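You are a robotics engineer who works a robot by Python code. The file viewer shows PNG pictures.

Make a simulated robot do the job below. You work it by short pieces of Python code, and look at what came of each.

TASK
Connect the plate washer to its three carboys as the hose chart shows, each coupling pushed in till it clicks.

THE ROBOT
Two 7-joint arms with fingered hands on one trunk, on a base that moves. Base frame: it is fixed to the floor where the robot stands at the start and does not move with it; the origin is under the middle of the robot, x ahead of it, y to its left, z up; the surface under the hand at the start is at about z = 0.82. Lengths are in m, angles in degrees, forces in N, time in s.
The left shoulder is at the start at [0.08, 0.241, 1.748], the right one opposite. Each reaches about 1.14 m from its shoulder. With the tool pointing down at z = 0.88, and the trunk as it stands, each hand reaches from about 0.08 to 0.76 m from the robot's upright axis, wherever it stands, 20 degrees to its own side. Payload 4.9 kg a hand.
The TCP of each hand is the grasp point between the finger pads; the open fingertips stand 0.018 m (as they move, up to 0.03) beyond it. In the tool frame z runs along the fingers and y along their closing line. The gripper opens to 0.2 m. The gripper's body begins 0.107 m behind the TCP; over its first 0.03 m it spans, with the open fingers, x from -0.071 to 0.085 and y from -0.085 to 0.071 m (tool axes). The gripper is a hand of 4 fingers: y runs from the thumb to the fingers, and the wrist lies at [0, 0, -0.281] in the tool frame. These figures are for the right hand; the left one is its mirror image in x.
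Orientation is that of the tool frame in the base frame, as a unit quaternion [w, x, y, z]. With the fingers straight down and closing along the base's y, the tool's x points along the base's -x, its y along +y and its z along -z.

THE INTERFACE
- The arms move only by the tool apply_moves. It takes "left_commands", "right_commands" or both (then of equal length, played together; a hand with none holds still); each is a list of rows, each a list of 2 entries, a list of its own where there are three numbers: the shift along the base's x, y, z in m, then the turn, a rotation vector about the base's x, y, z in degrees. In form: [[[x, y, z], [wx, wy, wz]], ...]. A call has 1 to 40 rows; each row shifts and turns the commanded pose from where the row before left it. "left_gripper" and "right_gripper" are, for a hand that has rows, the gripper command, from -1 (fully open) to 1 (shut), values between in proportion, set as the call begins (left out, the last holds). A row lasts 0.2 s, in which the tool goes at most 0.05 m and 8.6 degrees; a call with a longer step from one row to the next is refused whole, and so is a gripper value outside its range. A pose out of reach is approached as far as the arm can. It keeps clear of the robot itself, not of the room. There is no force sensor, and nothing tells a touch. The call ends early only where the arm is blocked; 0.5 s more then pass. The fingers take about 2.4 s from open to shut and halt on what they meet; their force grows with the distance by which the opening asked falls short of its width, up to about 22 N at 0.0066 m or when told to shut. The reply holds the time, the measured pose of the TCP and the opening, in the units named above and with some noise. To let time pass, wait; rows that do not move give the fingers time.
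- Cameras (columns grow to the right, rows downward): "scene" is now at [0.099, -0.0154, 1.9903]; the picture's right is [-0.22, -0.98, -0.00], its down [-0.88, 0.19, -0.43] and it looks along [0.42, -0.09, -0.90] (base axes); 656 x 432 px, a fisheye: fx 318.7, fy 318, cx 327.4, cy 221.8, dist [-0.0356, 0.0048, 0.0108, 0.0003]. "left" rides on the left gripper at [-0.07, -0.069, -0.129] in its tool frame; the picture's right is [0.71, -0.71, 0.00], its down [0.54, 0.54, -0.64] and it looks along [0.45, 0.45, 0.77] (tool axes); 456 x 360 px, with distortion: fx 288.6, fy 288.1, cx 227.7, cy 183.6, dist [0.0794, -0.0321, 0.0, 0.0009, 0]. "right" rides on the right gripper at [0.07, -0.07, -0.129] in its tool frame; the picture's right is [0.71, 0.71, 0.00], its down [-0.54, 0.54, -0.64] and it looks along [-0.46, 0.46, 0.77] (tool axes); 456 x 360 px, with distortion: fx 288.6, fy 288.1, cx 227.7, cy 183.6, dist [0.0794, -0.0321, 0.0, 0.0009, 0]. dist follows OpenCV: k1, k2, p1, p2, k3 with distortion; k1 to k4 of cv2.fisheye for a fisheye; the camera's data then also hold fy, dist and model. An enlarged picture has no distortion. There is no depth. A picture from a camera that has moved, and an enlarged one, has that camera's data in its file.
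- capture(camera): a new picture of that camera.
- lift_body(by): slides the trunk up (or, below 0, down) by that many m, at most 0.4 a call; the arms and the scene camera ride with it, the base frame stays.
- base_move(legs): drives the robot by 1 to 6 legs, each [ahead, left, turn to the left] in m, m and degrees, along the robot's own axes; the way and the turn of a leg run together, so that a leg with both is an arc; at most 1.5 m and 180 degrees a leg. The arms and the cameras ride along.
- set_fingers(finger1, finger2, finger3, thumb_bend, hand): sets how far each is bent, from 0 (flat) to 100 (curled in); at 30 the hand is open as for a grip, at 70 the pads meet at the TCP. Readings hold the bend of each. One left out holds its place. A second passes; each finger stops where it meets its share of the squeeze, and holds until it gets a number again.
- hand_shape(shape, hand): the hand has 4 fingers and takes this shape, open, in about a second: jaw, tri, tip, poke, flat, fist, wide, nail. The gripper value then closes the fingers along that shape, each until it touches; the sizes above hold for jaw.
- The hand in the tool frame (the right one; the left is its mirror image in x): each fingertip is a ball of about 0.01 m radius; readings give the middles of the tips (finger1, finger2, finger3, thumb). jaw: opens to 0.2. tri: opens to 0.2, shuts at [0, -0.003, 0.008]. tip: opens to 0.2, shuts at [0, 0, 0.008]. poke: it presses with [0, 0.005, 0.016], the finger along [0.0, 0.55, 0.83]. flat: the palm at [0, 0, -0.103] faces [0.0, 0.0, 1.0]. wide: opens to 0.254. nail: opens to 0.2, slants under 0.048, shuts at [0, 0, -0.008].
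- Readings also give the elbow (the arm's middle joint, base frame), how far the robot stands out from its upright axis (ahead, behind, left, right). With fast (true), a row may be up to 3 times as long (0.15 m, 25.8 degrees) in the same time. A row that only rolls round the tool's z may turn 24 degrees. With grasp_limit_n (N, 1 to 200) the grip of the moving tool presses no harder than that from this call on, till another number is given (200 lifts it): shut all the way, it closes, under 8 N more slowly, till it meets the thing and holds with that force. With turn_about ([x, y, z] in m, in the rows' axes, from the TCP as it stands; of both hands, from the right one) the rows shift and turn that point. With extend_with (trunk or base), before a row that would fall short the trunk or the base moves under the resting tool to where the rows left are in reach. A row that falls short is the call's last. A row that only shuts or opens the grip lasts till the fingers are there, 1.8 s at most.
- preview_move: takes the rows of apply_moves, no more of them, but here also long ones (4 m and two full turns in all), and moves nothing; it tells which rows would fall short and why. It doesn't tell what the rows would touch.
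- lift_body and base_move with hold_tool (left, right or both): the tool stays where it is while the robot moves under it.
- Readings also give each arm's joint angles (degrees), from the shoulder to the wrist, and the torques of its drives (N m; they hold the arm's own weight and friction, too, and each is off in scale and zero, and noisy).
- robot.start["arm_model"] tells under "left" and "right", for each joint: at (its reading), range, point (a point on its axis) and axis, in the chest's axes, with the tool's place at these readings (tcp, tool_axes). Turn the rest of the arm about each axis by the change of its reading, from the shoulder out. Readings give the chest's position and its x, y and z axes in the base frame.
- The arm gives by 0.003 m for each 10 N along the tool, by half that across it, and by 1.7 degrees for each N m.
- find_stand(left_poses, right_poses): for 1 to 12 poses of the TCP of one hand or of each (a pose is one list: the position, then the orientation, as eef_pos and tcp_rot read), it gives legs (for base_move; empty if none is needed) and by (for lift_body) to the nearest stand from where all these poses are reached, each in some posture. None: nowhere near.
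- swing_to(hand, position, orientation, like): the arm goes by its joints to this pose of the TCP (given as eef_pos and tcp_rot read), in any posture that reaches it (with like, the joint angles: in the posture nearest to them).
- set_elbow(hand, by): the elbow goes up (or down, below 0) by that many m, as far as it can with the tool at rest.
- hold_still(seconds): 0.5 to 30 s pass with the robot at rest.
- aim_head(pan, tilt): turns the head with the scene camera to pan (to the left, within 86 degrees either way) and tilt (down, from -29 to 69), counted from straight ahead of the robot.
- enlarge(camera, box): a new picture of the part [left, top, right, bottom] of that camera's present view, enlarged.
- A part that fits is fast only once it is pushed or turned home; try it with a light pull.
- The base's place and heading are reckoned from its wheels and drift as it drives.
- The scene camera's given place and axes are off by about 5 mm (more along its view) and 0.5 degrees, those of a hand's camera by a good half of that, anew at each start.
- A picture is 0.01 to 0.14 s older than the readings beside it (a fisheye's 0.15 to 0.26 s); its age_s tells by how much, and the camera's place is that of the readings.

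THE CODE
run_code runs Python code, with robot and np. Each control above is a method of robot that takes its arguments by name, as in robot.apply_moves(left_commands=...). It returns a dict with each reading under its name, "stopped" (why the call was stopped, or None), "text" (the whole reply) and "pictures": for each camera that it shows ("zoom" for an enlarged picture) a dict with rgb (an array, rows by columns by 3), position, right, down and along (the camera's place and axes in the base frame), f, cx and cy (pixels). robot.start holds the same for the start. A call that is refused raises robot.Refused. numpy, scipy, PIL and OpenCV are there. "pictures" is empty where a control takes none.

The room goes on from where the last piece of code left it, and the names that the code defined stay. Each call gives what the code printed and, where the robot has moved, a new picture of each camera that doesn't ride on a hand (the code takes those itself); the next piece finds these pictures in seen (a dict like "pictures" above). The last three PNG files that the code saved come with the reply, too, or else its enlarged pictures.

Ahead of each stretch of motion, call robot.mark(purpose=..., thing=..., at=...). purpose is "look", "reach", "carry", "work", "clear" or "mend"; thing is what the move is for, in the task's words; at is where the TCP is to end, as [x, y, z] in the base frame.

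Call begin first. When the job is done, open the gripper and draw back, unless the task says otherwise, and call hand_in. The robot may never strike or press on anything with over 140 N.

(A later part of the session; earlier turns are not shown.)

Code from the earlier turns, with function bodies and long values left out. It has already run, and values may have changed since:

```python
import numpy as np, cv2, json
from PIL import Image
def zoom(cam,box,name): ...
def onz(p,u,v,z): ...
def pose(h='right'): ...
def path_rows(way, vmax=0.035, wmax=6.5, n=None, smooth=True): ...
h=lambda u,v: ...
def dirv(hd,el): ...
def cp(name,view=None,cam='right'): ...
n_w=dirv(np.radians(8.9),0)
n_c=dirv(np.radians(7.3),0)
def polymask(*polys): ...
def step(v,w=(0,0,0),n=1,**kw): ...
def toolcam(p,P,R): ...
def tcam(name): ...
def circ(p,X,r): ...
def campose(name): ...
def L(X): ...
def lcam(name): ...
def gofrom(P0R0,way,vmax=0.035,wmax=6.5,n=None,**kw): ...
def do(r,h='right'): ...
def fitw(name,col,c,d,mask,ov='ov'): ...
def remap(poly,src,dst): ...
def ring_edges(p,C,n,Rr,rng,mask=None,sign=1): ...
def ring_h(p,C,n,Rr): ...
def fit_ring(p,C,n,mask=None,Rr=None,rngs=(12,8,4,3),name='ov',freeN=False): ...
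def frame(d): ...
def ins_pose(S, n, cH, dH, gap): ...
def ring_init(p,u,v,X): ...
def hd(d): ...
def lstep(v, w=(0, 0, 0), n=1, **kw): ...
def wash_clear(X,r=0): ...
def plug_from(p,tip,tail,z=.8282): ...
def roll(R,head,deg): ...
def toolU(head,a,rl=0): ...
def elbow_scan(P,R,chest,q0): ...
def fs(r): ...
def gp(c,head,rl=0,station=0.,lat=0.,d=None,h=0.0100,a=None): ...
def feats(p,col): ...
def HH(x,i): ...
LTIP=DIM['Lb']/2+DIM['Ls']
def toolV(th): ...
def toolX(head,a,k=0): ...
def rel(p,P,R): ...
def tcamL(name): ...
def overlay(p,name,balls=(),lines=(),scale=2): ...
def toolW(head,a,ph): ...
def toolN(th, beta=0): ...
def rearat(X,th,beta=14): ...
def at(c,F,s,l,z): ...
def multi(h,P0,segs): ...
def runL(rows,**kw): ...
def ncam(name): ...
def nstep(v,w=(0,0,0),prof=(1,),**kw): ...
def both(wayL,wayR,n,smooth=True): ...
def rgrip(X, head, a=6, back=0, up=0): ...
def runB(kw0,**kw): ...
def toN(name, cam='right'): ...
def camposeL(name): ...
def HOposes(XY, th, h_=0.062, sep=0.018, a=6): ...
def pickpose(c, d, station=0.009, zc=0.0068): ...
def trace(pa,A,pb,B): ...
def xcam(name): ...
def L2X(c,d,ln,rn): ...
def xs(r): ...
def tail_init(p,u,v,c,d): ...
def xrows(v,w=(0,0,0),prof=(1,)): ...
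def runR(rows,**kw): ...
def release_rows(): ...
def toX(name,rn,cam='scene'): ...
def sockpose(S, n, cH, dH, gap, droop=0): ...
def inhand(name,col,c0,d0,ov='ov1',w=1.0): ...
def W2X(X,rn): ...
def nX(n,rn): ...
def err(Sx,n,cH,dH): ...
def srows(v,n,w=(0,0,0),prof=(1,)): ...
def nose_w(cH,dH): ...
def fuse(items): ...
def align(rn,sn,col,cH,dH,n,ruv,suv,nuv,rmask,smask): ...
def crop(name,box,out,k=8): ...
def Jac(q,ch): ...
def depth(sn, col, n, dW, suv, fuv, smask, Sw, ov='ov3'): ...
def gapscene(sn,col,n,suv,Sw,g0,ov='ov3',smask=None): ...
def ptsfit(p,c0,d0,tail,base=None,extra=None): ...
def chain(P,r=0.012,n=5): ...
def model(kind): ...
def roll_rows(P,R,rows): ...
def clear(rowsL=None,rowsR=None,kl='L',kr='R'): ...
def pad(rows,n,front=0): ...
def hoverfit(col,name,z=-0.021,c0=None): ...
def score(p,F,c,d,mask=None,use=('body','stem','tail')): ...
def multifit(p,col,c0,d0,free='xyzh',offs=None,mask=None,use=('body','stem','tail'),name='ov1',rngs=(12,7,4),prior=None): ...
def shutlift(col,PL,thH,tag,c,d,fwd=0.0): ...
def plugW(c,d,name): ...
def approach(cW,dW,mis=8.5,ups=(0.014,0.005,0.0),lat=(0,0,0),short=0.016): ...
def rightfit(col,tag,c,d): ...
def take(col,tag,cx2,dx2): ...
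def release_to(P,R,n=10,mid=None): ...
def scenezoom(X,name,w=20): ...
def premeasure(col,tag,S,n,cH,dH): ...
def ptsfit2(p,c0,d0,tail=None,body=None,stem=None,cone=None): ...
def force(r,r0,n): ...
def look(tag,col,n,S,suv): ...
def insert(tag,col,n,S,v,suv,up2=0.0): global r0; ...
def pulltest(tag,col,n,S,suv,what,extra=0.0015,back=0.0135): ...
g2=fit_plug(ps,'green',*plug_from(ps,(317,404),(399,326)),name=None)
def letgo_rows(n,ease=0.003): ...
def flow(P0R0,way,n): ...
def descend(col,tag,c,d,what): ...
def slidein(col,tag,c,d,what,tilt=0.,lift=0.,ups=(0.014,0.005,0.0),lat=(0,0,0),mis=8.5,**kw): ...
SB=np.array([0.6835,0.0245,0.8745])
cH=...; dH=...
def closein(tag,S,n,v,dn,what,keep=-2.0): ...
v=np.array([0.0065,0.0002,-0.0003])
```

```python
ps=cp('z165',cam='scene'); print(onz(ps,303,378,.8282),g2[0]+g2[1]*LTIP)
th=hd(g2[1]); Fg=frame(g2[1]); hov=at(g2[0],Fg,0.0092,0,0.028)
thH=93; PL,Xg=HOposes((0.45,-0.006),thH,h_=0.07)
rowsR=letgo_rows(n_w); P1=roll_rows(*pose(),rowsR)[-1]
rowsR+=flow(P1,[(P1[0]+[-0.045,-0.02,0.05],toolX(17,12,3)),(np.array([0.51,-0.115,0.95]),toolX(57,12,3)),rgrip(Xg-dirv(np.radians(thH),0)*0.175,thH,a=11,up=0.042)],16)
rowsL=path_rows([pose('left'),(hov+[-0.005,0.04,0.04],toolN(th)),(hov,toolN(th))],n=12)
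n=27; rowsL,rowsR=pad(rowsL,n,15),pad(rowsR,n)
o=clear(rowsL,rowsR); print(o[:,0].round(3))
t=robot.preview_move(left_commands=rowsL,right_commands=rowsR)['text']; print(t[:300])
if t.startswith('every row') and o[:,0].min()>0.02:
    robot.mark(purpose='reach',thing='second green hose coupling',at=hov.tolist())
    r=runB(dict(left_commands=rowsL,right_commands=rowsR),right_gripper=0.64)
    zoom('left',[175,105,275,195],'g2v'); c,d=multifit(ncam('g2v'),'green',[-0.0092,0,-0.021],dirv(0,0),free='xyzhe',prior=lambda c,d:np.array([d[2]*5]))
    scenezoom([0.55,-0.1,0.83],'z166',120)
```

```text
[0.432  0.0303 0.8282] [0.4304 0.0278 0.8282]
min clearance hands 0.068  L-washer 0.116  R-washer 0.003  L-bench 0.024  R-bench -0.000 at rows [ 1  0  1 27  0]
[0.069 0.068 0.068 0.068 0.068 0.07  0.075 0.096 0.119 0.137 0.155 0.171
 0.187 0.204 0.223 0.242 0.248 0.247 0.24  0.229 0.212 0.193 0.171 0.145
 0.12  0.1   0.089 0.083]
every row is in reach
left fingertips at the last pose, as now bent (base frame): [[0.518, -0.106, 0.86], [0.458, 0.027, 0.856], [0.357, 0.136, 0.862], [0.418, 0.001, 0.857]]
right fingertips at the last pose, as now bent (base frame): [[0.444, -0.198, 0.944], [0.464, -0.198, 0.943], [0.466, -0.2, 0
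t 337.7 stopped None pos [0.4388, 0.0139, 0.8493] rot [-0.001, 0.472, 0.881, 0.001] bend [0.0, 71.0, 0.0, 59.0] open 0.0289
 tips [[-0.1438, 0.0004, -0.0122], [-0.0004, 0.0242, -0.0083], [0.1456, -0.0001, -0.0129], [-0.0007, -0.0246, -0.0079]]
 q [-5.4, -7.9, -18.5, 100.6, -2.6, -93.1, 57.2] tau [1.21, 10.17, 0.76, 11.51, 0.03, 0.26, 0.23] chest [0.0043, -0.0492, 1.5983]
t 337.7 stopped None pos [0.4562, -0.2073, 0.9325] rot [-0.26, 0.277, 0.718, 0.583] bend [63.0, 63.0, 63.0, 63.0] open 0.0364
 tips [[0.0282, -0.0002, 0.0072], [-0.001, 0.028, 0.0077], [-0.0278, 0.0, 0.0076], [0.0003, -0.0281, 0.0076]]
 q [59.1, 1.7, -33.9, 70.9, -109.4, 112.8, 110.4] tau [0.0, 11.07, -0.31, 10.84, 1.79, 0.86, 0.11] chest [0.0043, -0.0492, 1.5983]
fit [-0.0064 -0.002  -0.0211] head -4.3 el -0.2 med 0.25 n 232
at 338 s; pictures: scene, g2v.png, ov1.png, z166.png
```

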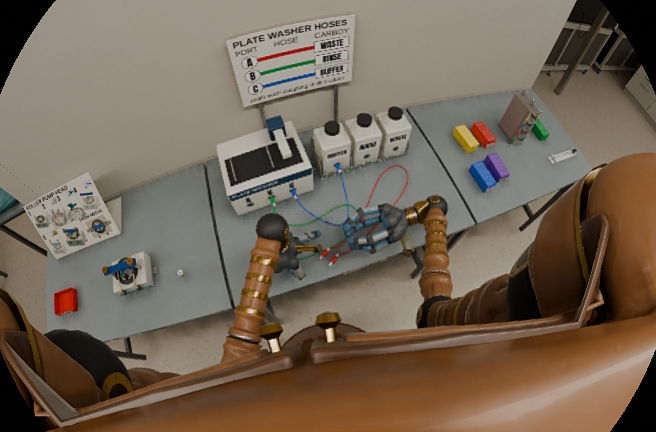

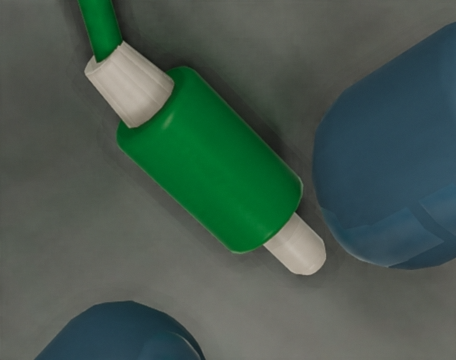

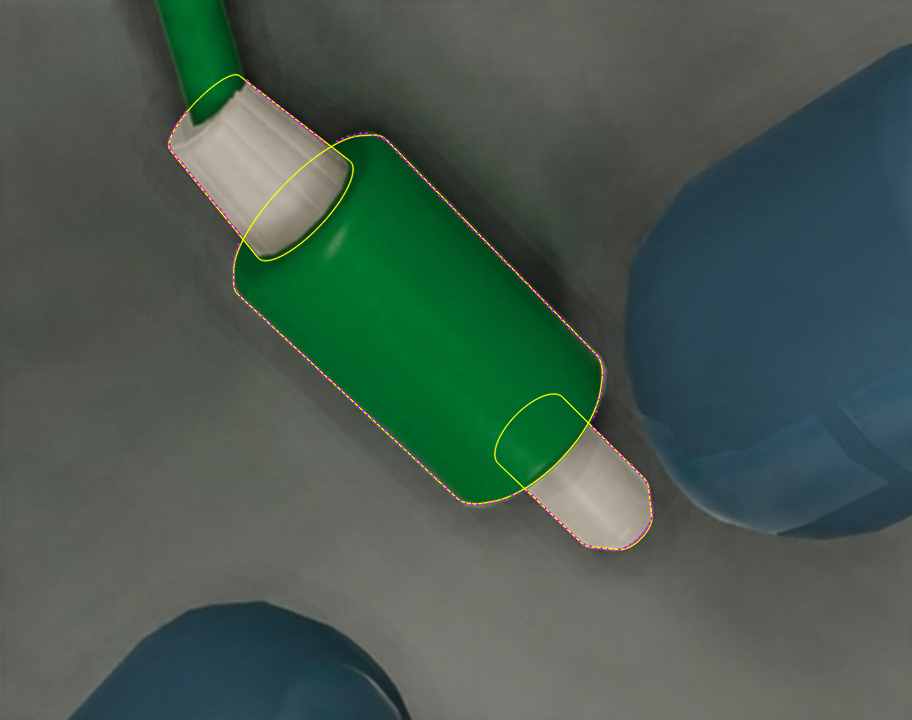

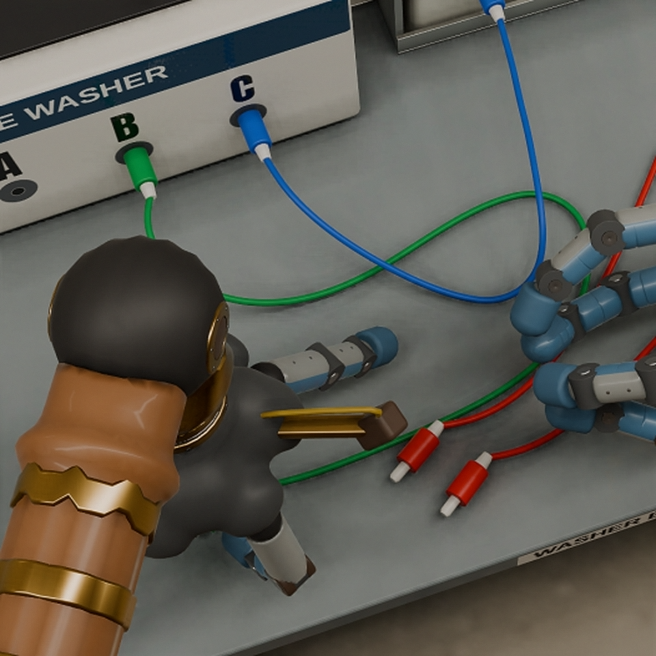

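```python
c,d,e=descend('green','g2',c,d,'second green hose coupling')
if abs(e[0])<0.002 and abs(e[1])<0.003 and -0.0008<e[2]<0.0015:
    P0,R0=pose('left'); PL,Xg=HOposes((0.451,P0[1]-0.02),thH,h_=0.07)
    robot.mark(purpose='carry',thing='second green hose coupling',at=PL.tolist())
    c,d=shutlift('green',PL,thH,'g2',c,d,e[0])
```

```text
step [ 0.0007  0.0039 -0.0279]
t 339.5 stopped None pos [0.4385, 0.0187, 0.8206] rot [-0.005, 0.505, 0.863, 0.002] bend [0.0, 71.0, 0.0, 59.0] open 0.029
 tips [[-0.1438, 0.0004, -0.0122], [-0.0004, 0.0242, -0.0083], [0.1456, -0.0001, -0.0129], [-0.0007, -0.0246, -0.0079]]
 q [-5.6, -7.5, -17.9, 96.4, -2.5, -89.5, 52.8] tau [0.36, 10.67, 0.38, 10.14, 0.14, 0.37, 0.21] chest [0.0043, -0.0493, 1.5983]
fit [-0.0092  0.0004  0.0069] head -0.3 el -0.8 med 0.25 n 182
pinch error [0.     0.0003 0.    ]
t 341.2 stopped None pos [0.4389, 0.0178, 0.8236] rot [0.002, 0.506, 0.863, -0.002] bend [12.0, 73.0, 11.0, 62.0] open 0.0129
 tips [[-0.1334, 0.0006, -0.0025], [-0.0007, 0.0162, -0.0083], [0.1372, -0.0006, -0.005], [-0.0001, -0.0144, -0.0094]]
 q [-5.5, -8.0, -17.7, 97.1, -2.2, -89.1, 52.4] tau [0.25, 7.61, 1.13, 8.15, -0.27, -0.11, 0.25] chest [0.0039, -0.0483, 1.5986]
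fit [-0.0089  0.0007  0.0074] head -0.1 el -0.2 med 0.24 n 159
tip distance 0.0306
t 343.7 stopped None pos [0.4511, -0.0004, 0.8811] rot [-0.003, 0.687, 0.726, 0.004] bend [18.0, 73.0, 16.0, 62.0] open 0.0129
 tips [[-0.1274, 0.0, 0.0015], [-0.0003, 0.0165, -0.0093], [0.1289, 0.0007, 0.0], [-0.0001, -0.0144, -0.0094]]
 q [-8.6, -5.3, -17.9, 102.6, -2.2, -97.6, 29.2] tau [0.57, 11.88, 1.38, 10.95, 0.1, 0.12, 0.21] chest [0.0046, -0.0485, 1.5991]
fit [-0.0087  0.0005  0.0069] head 0.7 el 1.2 med 0.25 n 158
at 344 s; pictures: scene, g2l.png, g2r.png, g2b.png
```

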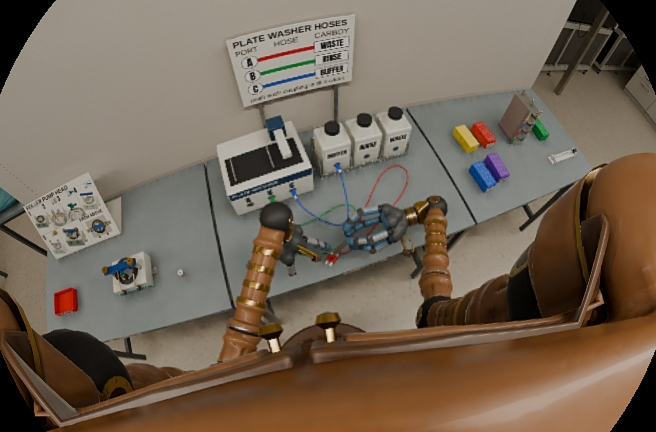

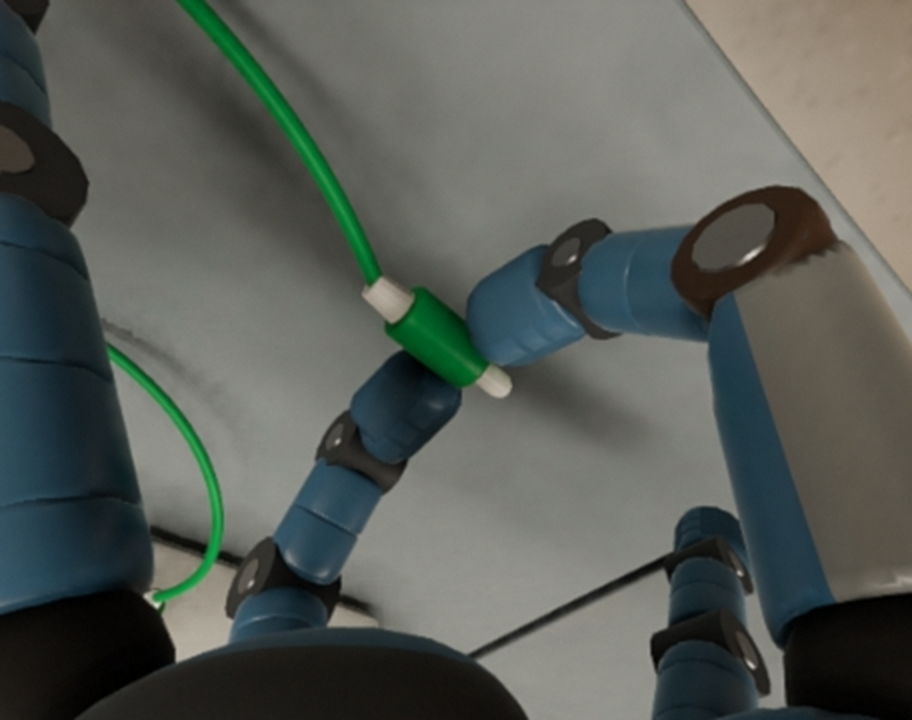

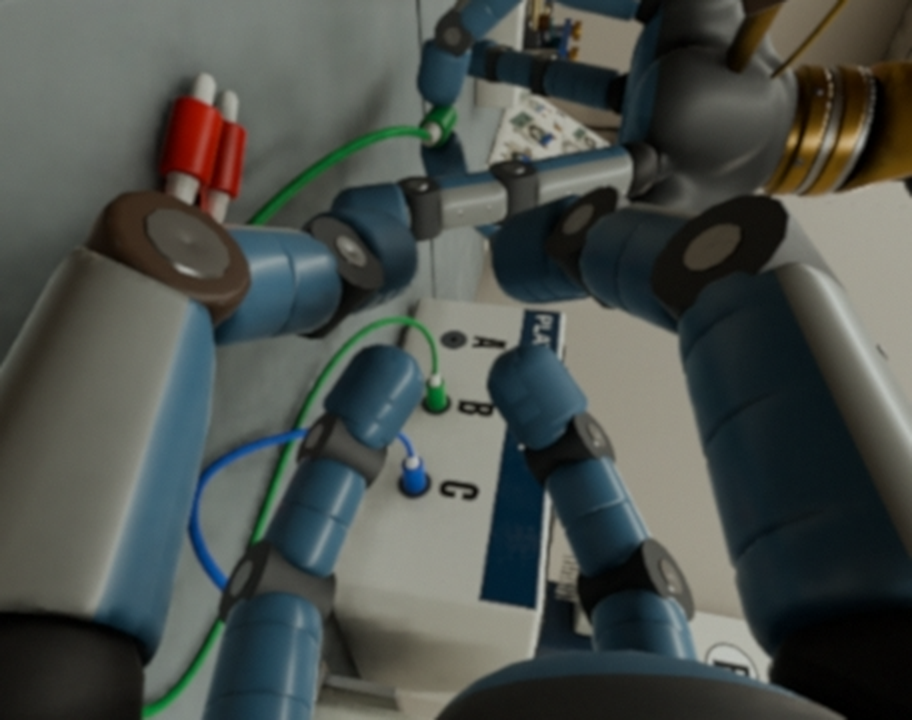

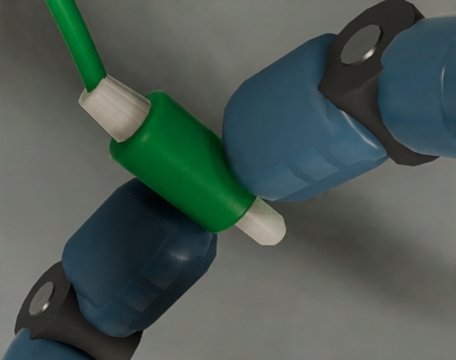

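```python
poseL_cam=camposeL('g2l'); pl,pr=ncam('g2l'),toN('g2r')
A=[h(*x) for x in[(374,280),(340,205),(300,135),(250,65),(190,0)]]
B=[h(*x) for x in[(432,133),(400,131),(360,143),(320,168),(280,200),(250,228),(215,270)]]
for X,e_ in trace(pl,A,pr,B): print(np.round(X,3),e_)
scenezoom([0.46,-0.10,0.85],'z167',60)
print('red',[np.round(onz(pr,*h(*b),-0.053),3) for b in[(192,135),(226,160)]])
```

```text
[ 0.005 -0.063 -0.112] 0.0
[-0.048  0.007 -0.001] 0.0001
[-0.063  0.007 -0.018] 0.0
[-0.08   0.013 -0.014] 0.0004
[-0.093  0.019 -0.002] 0.0
red [array([-0.145,  0.033, -0.053]), array([-0.13 ,  0.019, -0.053])]
at 344 s; pictures: z167.png
```

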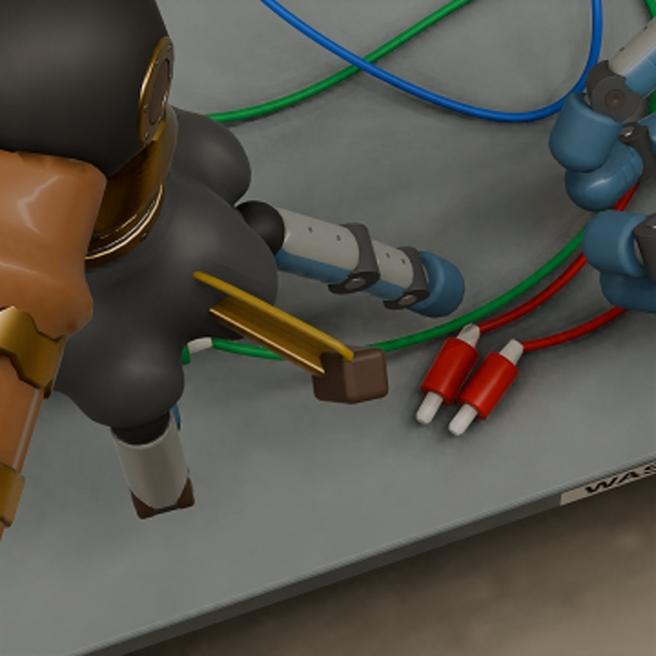

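```python
res=slidein('green','g2',c,d,'second green hose coupling',tilt=1.5,lift=0.002,ups=(0.02,0.014,0.003),right_gripper=0.42)
```

```text
heading 93.8 pitch 8.2
min clearance hands 0.003  L-washer 0.147  R-washer 0.177  L-bench 0.042  R-bench 0.017 at rows [ 7  3 13  0 13]
every row is in reach
left fingertips at the last pose, as now bent (base frame): [[0.457, -0.128, 0.883], [0.466, 0.0, 
t 347.0 stopped None pos [0.4505, -0.0013, 0.8829] rot [0.006, 0.688, 0.726, -0.008] bend [18.0, 73.0, 16.0, 62.0] open 0.0129
 tips [[-0.1274, 0.0, 0.0015], [-0.0003, 0.0165, -0.0093], [0.1289, 0.0007, 0.0], [-0.0001, -0.0144, -0.0094]]
 q [-8.1, -5.7, -17.3, 103.4, -0.7, -97.4, 28.4] tau [0.82, 11.22, 1.09, 11.35, 0.16, 0.22, 0.14] chest [0.0048, -0.0481, 1.5989]
t 347.0 stopped None pos [0.4527, -0.0417, 0.8967] rot [-0.269, 0.265, 0.71, 0.595] bend [58.0, 58.0, 58.0, 59.0] open 0.0574
 tips [[0.0384, -0.0001, 0.0081], [0.0005, 0.0384, 0.0074], [-0.0392, 0.0004, 0.008], [0.0001, -0.0387, 0.0079]]
 q [47.2, -1.5, -41.1, 66.1, -102.9, 94.8, 108.5] tau [0.23, 7.08, -0.6, 11.23, 1.79, 1.03, 0.2] chest [0.0048, -0.0481, 1.5989]
via poses [ 0.0247  0.002  -0.0003] 0.056751273957367496 8.784530531617639
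fit [ 0.0208 -0.0009 -0.0005] head 0.5 el 8.9 med 0.25 n 145
at 347 s; pictures: scene, g2d.png, g2e.png, ov1.png
```

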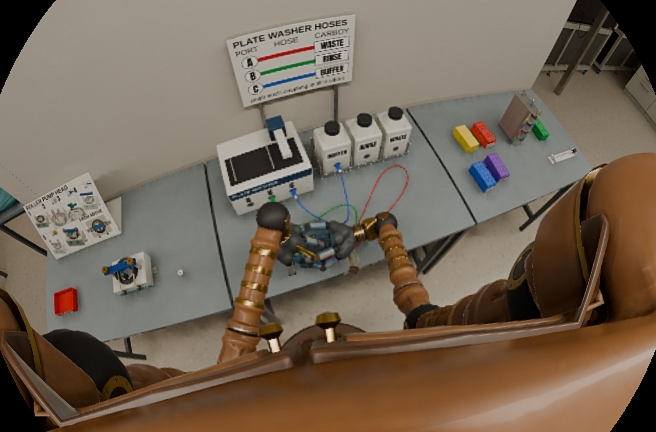

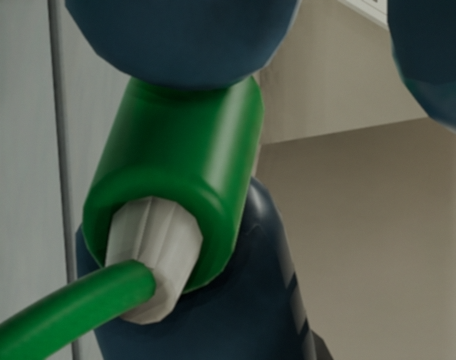

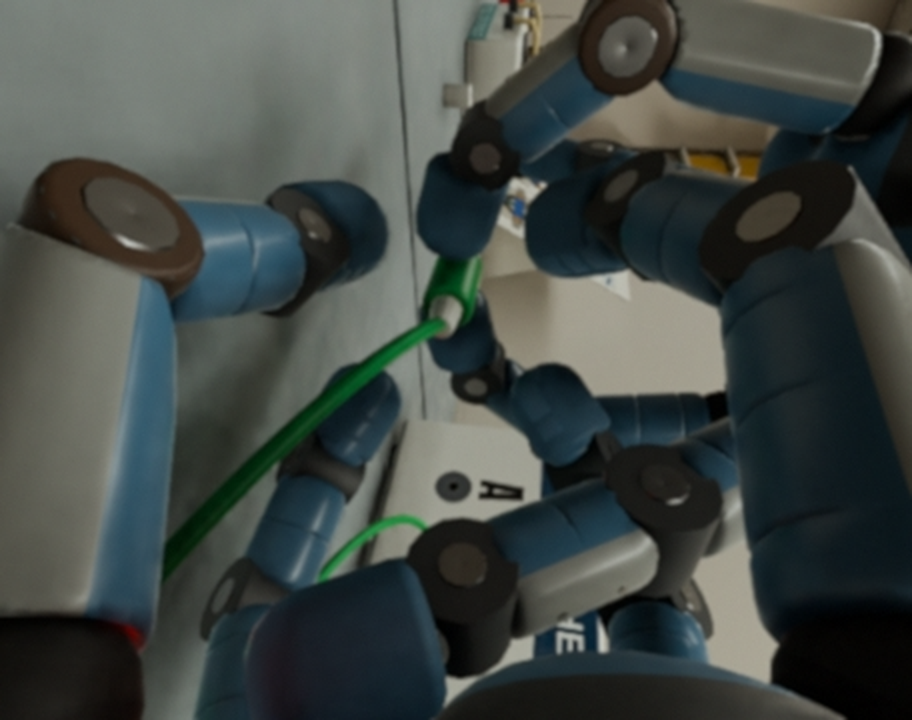

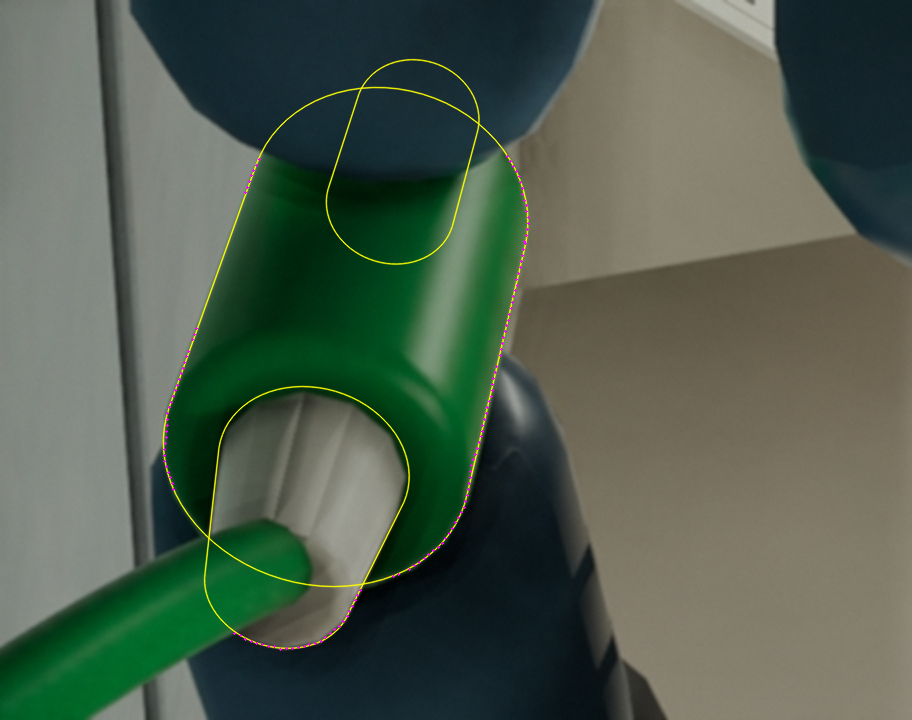

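```python
cx2,dx2=res; cx1,dx1=take('green','g2',cx2,dx2)
SR=np.array([0.7868,-0.3545,0.8742])
cH,dH=np.array([0.0087,0.0003,0.0013]),dirv(0,np.radians(8.5))
pre=sockpose(SR,n_c,cH,dH,0.03)
rowsL=release_to(np.array([0.42,0.16,0.95]),toolN(115),n=6)
rowsR=path_rows([pose('right'),(np.array([0.50,-0.075,0.945]),toolX(80,11,3)),(np.array([0.60,-0.19,0.995]),toolX(48,12,3)),(np.array([0.68,-0.325,0.965]),toolX(16,11,3)),(pre[0]+[0,0,0.018],pre[1])],vmax=0.027,wmax=5.2)
n=max(len(rowsL),len(rowsR)+8); rowsL,rowsR=pad(rowsL,n),pad(rowsR,n,8)
o=clear(rowsL,rowsR,'L','Rg'); print(n,o[:,0].round(3))
t=robot.preview_move(left_commands=rowsL,right_commands=rowsR)['text']; print(t[:200])
```

```text
step [ 0.0124 -0.001  -0.0018]
t 348.3 [58.0, 58.0, 58.0, 59.0] tips [[0.0001, 0.0272, 0.0271], [-0.0006, -0.0268, 0.0275], [0.0, -0.028, -0.0274], [-0.0001, 0.0274, -0.0273]] open 0.0574 TCP [0.4518, -0.0288, 0.8921] tau [0.26, 7.31, -0.87, 11.05, 1.8, 1.01, 0.18] 
fit [ 0.0088 -0.0006  0.0013] head 0.4 el 8.9 med 0.26 n 181
grip point [ 0.0004 -0.0007 -0.    ]
t 350.4 [67.0, 67.0, 66.0, 68.0] tips [[0.0018, 0.0097, 0.0111], [0.0007, -0.0122, 0.0122], [0.0015, -0.012, -0.0117], [0.0002, 0.0125, -0.0125]] open 0.0097 TCP [0.452, -0.0293, 0.8923] tau [-0.67, 6.86, -1.95, 10.63, 1.78, 0.82, 0.13] 
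left tips [[-0.1274, 0.0, 0.0015], [-0.0003, 0.0165, -0.0093], [0.1289, 0.0007, 0.0], [-0.0007, -0.0152, -0.0077]]
min clearance hands -0.025  L-washer 0.143  R-washer 0.101  L-bench 0.057  R-bench 0.025 at rows [ 0  6 19  0  0]
29 [-0.025 -0.025 -0.022 -0.016 -0.007  0.004  0.018  0.014  0.01   0.01
  0.018  0.034  0.059  0.084  0.105  0.128  0.152  0.176  0.197  0.219
  0.233  0.238  0.244  0.251  0.258  0.265  0.274  0.282  0.289  0.294]
every row is in reach
left fingertips at the last pose, as now bent (base frame): [[0.473, 0.045, 0.948], [0.434, 0.167, 0.959], [0.365, 0.277, 0.951], [0.406, 0.154, 0.958]]
right fingertips at the l
at 350 s; pictures: scene, g2f.png, g2g.png, g2h.png
```

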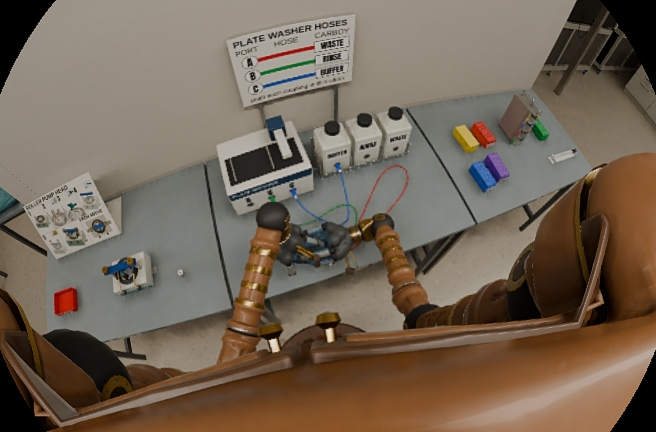

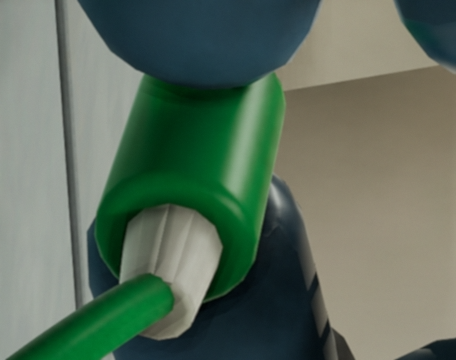

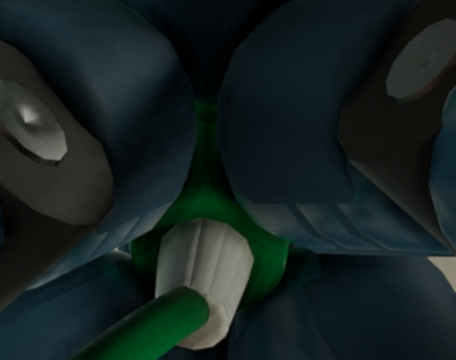

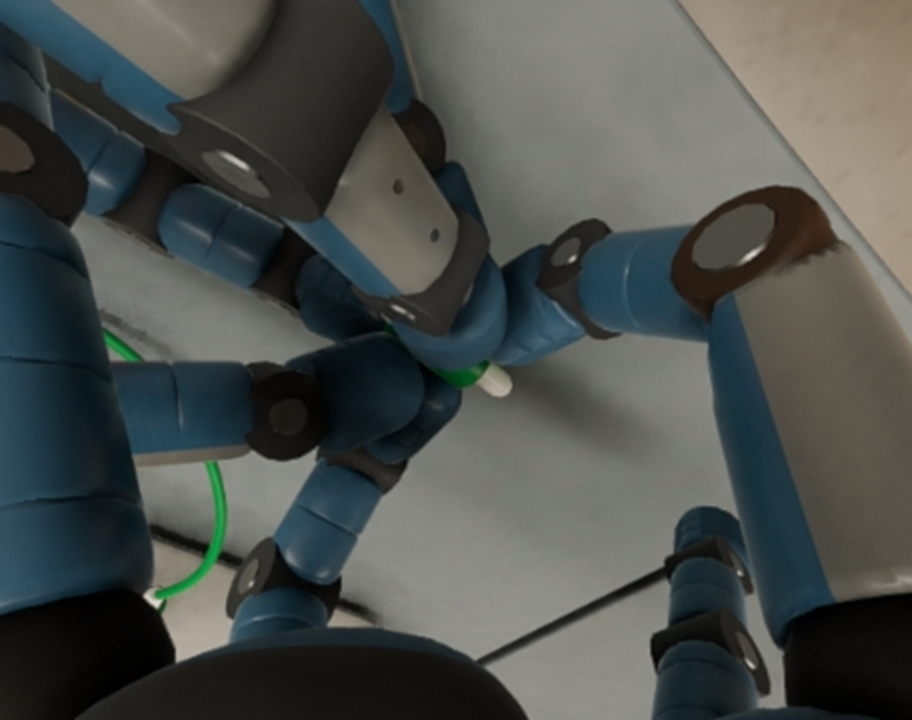

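```python
rowsL=release_to(np.array([0.42,0.16,0.95]),toolN(115),n=7,mid=[(np.array([0.443,0.09,0.972]),toolN(99))])
rowsR=path_rows([pose('right'),(np.array([0.50,-0.075,0.945]),toolX(80,11,3)),(np.array([0.60,-0.19,0.995]),toolX(48,12,3)),(np.array([0.68,-0.325,0.965]),toolX(16,11,3)),(pre[0]+[0,0,0.018],pre[1])],vmax=0.027,wmax=5.2)
n=len(rowsR)+9; rowsL,rowsR=pad(rowsL,n),pad(rowsR,n,9)
o=clear(rowsL,rowsR,'L','Rg'); print(n,o[:,0].round(3)[:14])
t=robot.preview_move(left_commands=rowsL,right_commands=rowsR)['text']; print(t[:100])
if t.startswith('every row') and o[6:,0].min()>0.012:
    robot.mark(purpose='carry',thing='second green hose coupling to the RINSE carboy',at=pre[0].tolist())
    r=runB(dict(left_commands=rowsL,right_commands=rowsR),left_gripper=0.71,right_gripper=1,grasp_limit_n=14); xs(r)
    cH,dH,v,dn=premeasure('green','g2',SR,n_c,cH,dH); Image.open('ov1.png').save('ov4.png'); scenezoom([0.61,-0.27,0.85],'z168',130)
```

```text
min clearance hands -0.025  L-washer 0.143  R-washer 0.101  L-bench 0.057  R-bench 0.025 at rows [ 0  6 20  0  0]
30 [-0.025 -0.025 -0.022 -0.016 -0.007  0.004  0.018  0.02   0.024  0.029
  0.029  0.032  0.039  0.058]
every row is in reach
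left fingertips at the last pose, as now bent (base frame): [[0.474, 0.045, 0.
t 358.2 stopped None pos [0.4199, 0.1608, 0.9509] rot [0.0, 0.537, 0.844, 0.002] bend [0.0, 70.0, 0.0, 59.0] open 0.0296
 tips [[-0.1439, -0.0001, -0.0117], [0.0004, 0.0243, -0.0077], [0.146, -0.0007, -0.0126], [-0.0005, -0.0241, -0.0081]]
 q [1.8, -14.5, -6.0, 120.7, -1.7, -106.1, 28.5] tau [1.39, 7.64, 1.41, 11.35, -0.01, 0.14, 0.18] chest [0.0045, -0.048, 1.5993]
t 358.2 stopped None pos [0.7158, -0.3651, 0.8937] rot [0.213, 0.682, 0.332, 0.616] bend [68.0, 67.0, 68.0, 69.0] open 0.0075
 tips [[0.0138, -0.0002, 0.0081], [0.0007, 0.0151, 0.0096], [-0.0144, 0.0001, 0.0083], [0.0007, -0.0134, 0.0089]]
 q [70.3, -4.5, -47.4, 67.7, -66.8, 31.8, 99.5] tau [-0.19, 6.58, -1.8, 13.07, 0.87, 1.16, 0.2] chest [0.0045, -0.048, 1.5993]
t 358.2 [68.0, 67.0, 68.0, 69.0] tips [[0.0001, 0.0099, 0.0096], [0.0016, -0.0102, 0.0112], [0.0003, -0.0103, -0.0101], [0.0009, 0.01, -0.009]] open 0.0075 TCP [0.7158, -0.3651, 0.8937] tau [-0.19, 6.58, -1.8, 13.07, 0.87, 1.16, 0.2] 
fit [0.0093 0.0002 0.0026] head 1.9 el 9.6 med 0.25 n 48
ring [ 0.0643  0.002  -0.0071] dhead 0.00 med 0.26 n 216 range 0.2236
socket world [ 0.7853 -0.3551  0.8735]
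socket from nose: gap 0.0269 left 0.0007 up -0.0183 | plug vs axis: head 1.6 el 0.9
at 358 s; pictures: scene, ov2.png, ov4.png, z168.png
```

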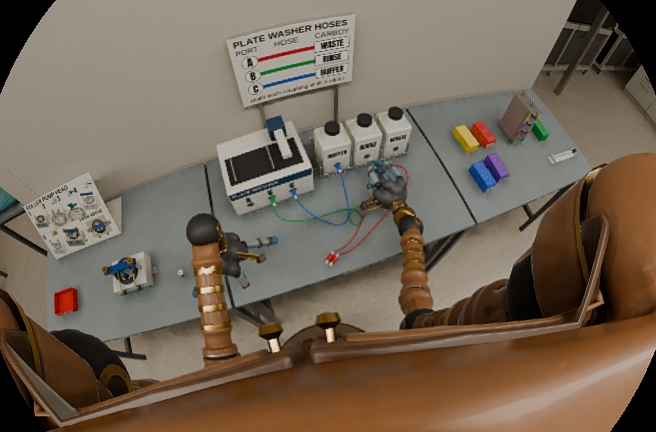

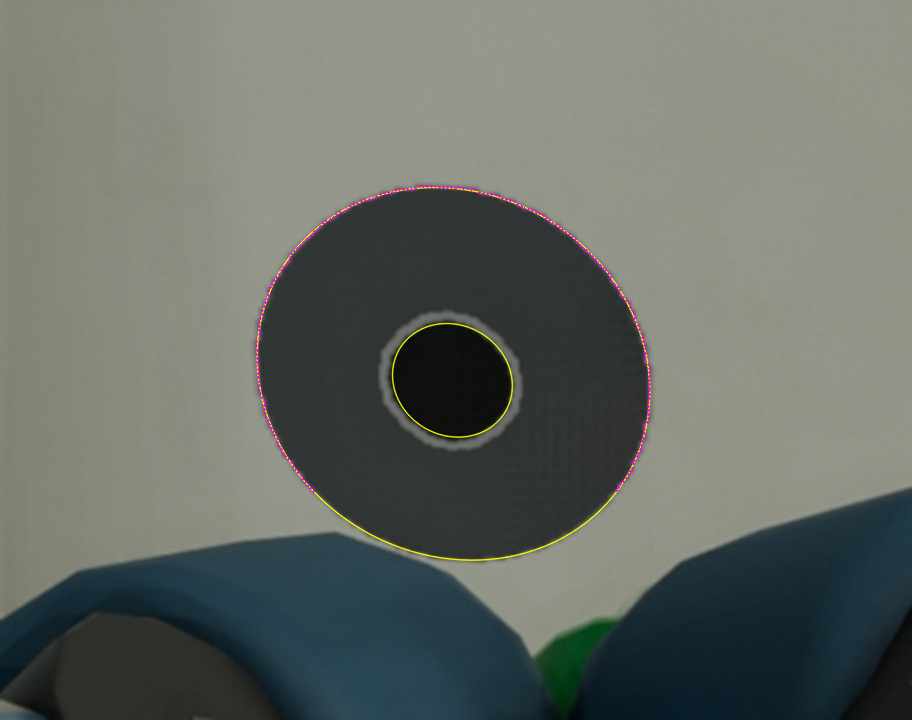

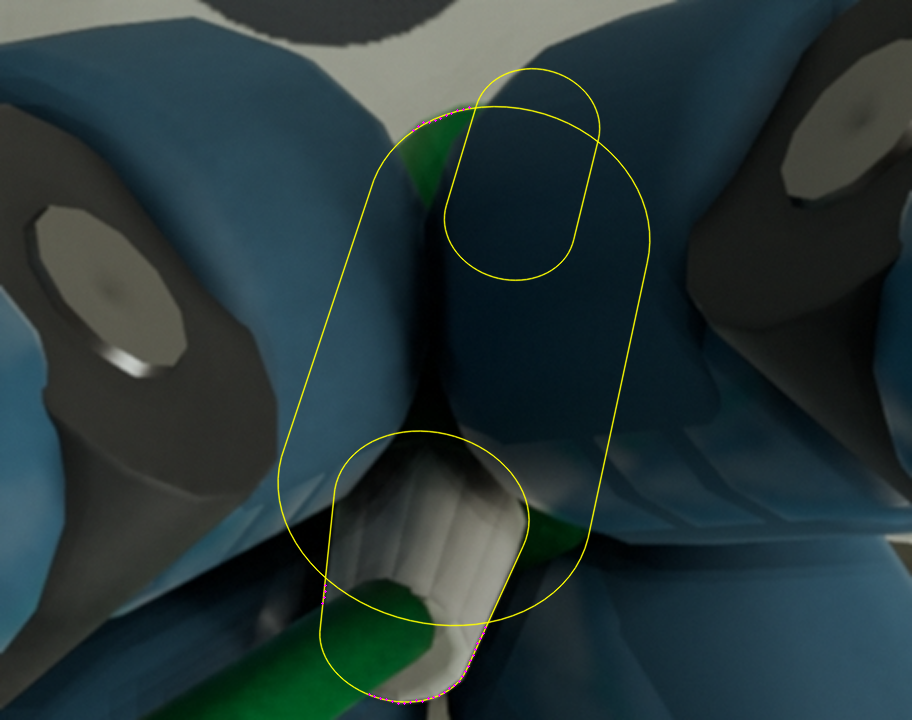

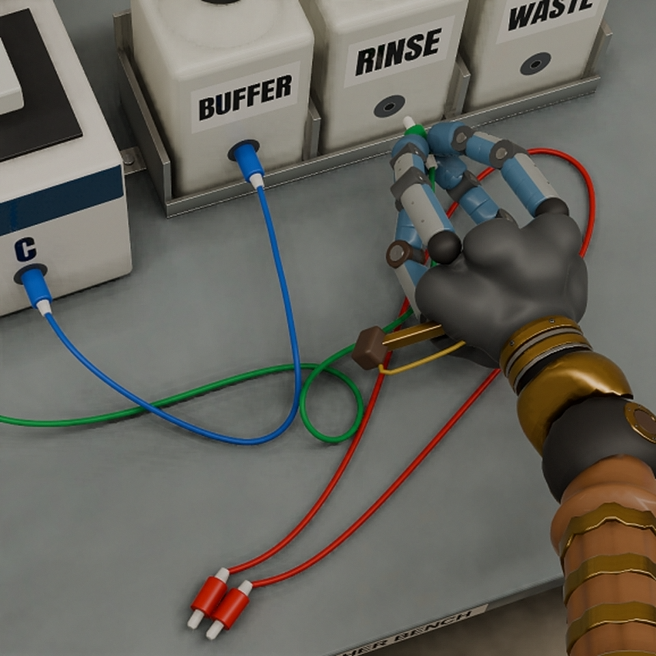

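```python
closein('g2',SR,n_c,v,dn,'second green hose coupling to the RINSE carboy',keep=-1.5)
```

```text
t 359.6 [68.0, 67.0, 68.0, 69.0] tips [[0.0001, 0.0099, 0.0096], [0.0016, -0.0102, 0.0112], [0.0003, -0.0103, -0.0101], [0.0009, 0.01, -0.009]] open 0.0075 TCP [0.736, -0.3617, 0.876] tau [0.14, 8.01, -0.6, 13.29, 0.65, 1.36, 0.24]
at 360 s; pictures: scene, ov1.png, g2n.png, g2o.png
```

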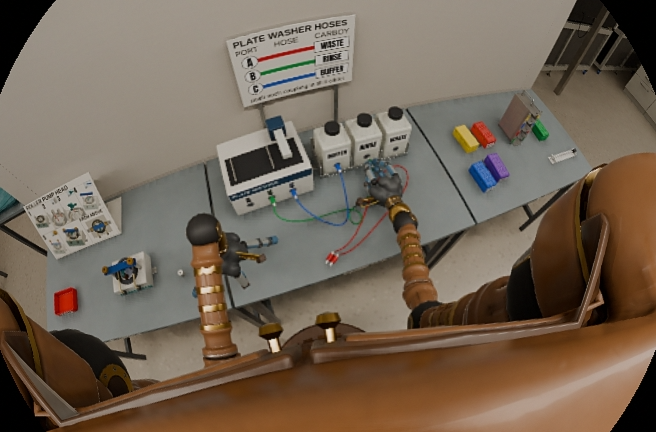

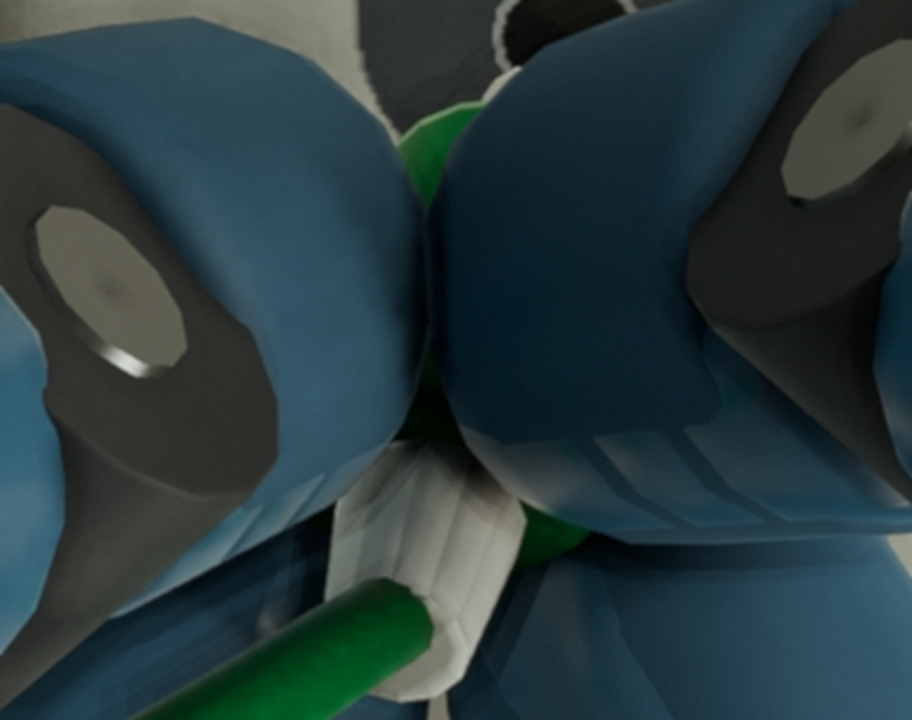

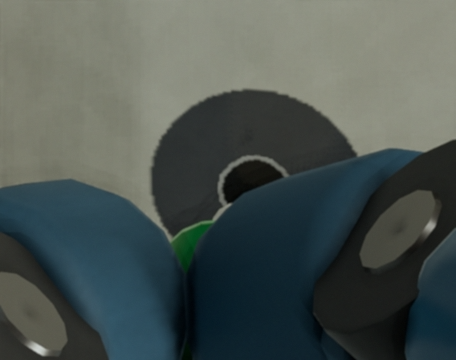

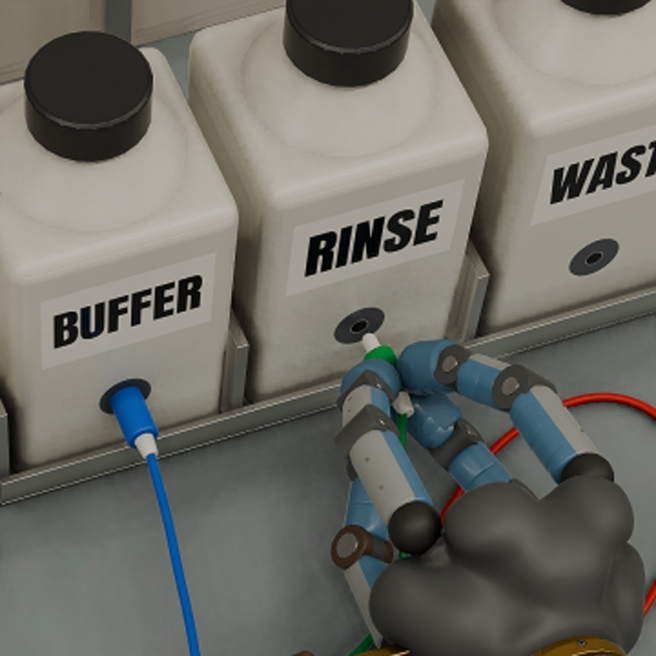

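```python
cH,dH=ptsfit2(xcam('g2m'),cH,dH,body=[(200,71),(213,59),(228,53),(240,51)],stem=[(242,47),(248,39),(259,34)],cone=[(167,260),(163,295),(263,260),(236,325),(222,346),(200,351)])
v=align('g2n','g2o','green',cH,dH,n_c,(254,189),(359,326),(368,338),polymask([(165,240),(215,215),(250,192),(355,155),(456,135),(456,360),(165,360)]),polymask([(335,365),(370,358),(392,364),(402,345),(450,335),(450,430),(335,430)]))
crop('ov2',(640,590,860,770),'ov2'); crop('ov3',(640,590,860,770),'ov3')
```

```text
pts [0.0096 0.0002 0.0027] head 2.5 el 10.1 nose [0.0351 0.0014 0.0073] res [-0.4  1.1  1.   0.6 -0.  -0.3 -1.4 -1.2 -1.2 -1.5 -0.9  0.3  0.7]
ring [0.042  0.0012 0.0088] dhead 0.00 med 0.37 n 168 range 0.2041
right cam alone: socket from nose: gap 0.0070 left -0.0004 up 0.0002 | plug vs axis: head 0.7 el -0.8
fit [ 0.0125 -0.0012  0.0062] head 2.5 el 10.1 med 0.25 n 22
ring [0.044  0.0015 0.0127] dhead 0.00 med 0.12 n 56 range 1.2278
scene alone [ 0.007   0.001  -0.0004] fused gap,left,up [0.0062 0.0008 0.0004]
at 360 s; pictures: ov1.png, ov2.png, ov3.png
```

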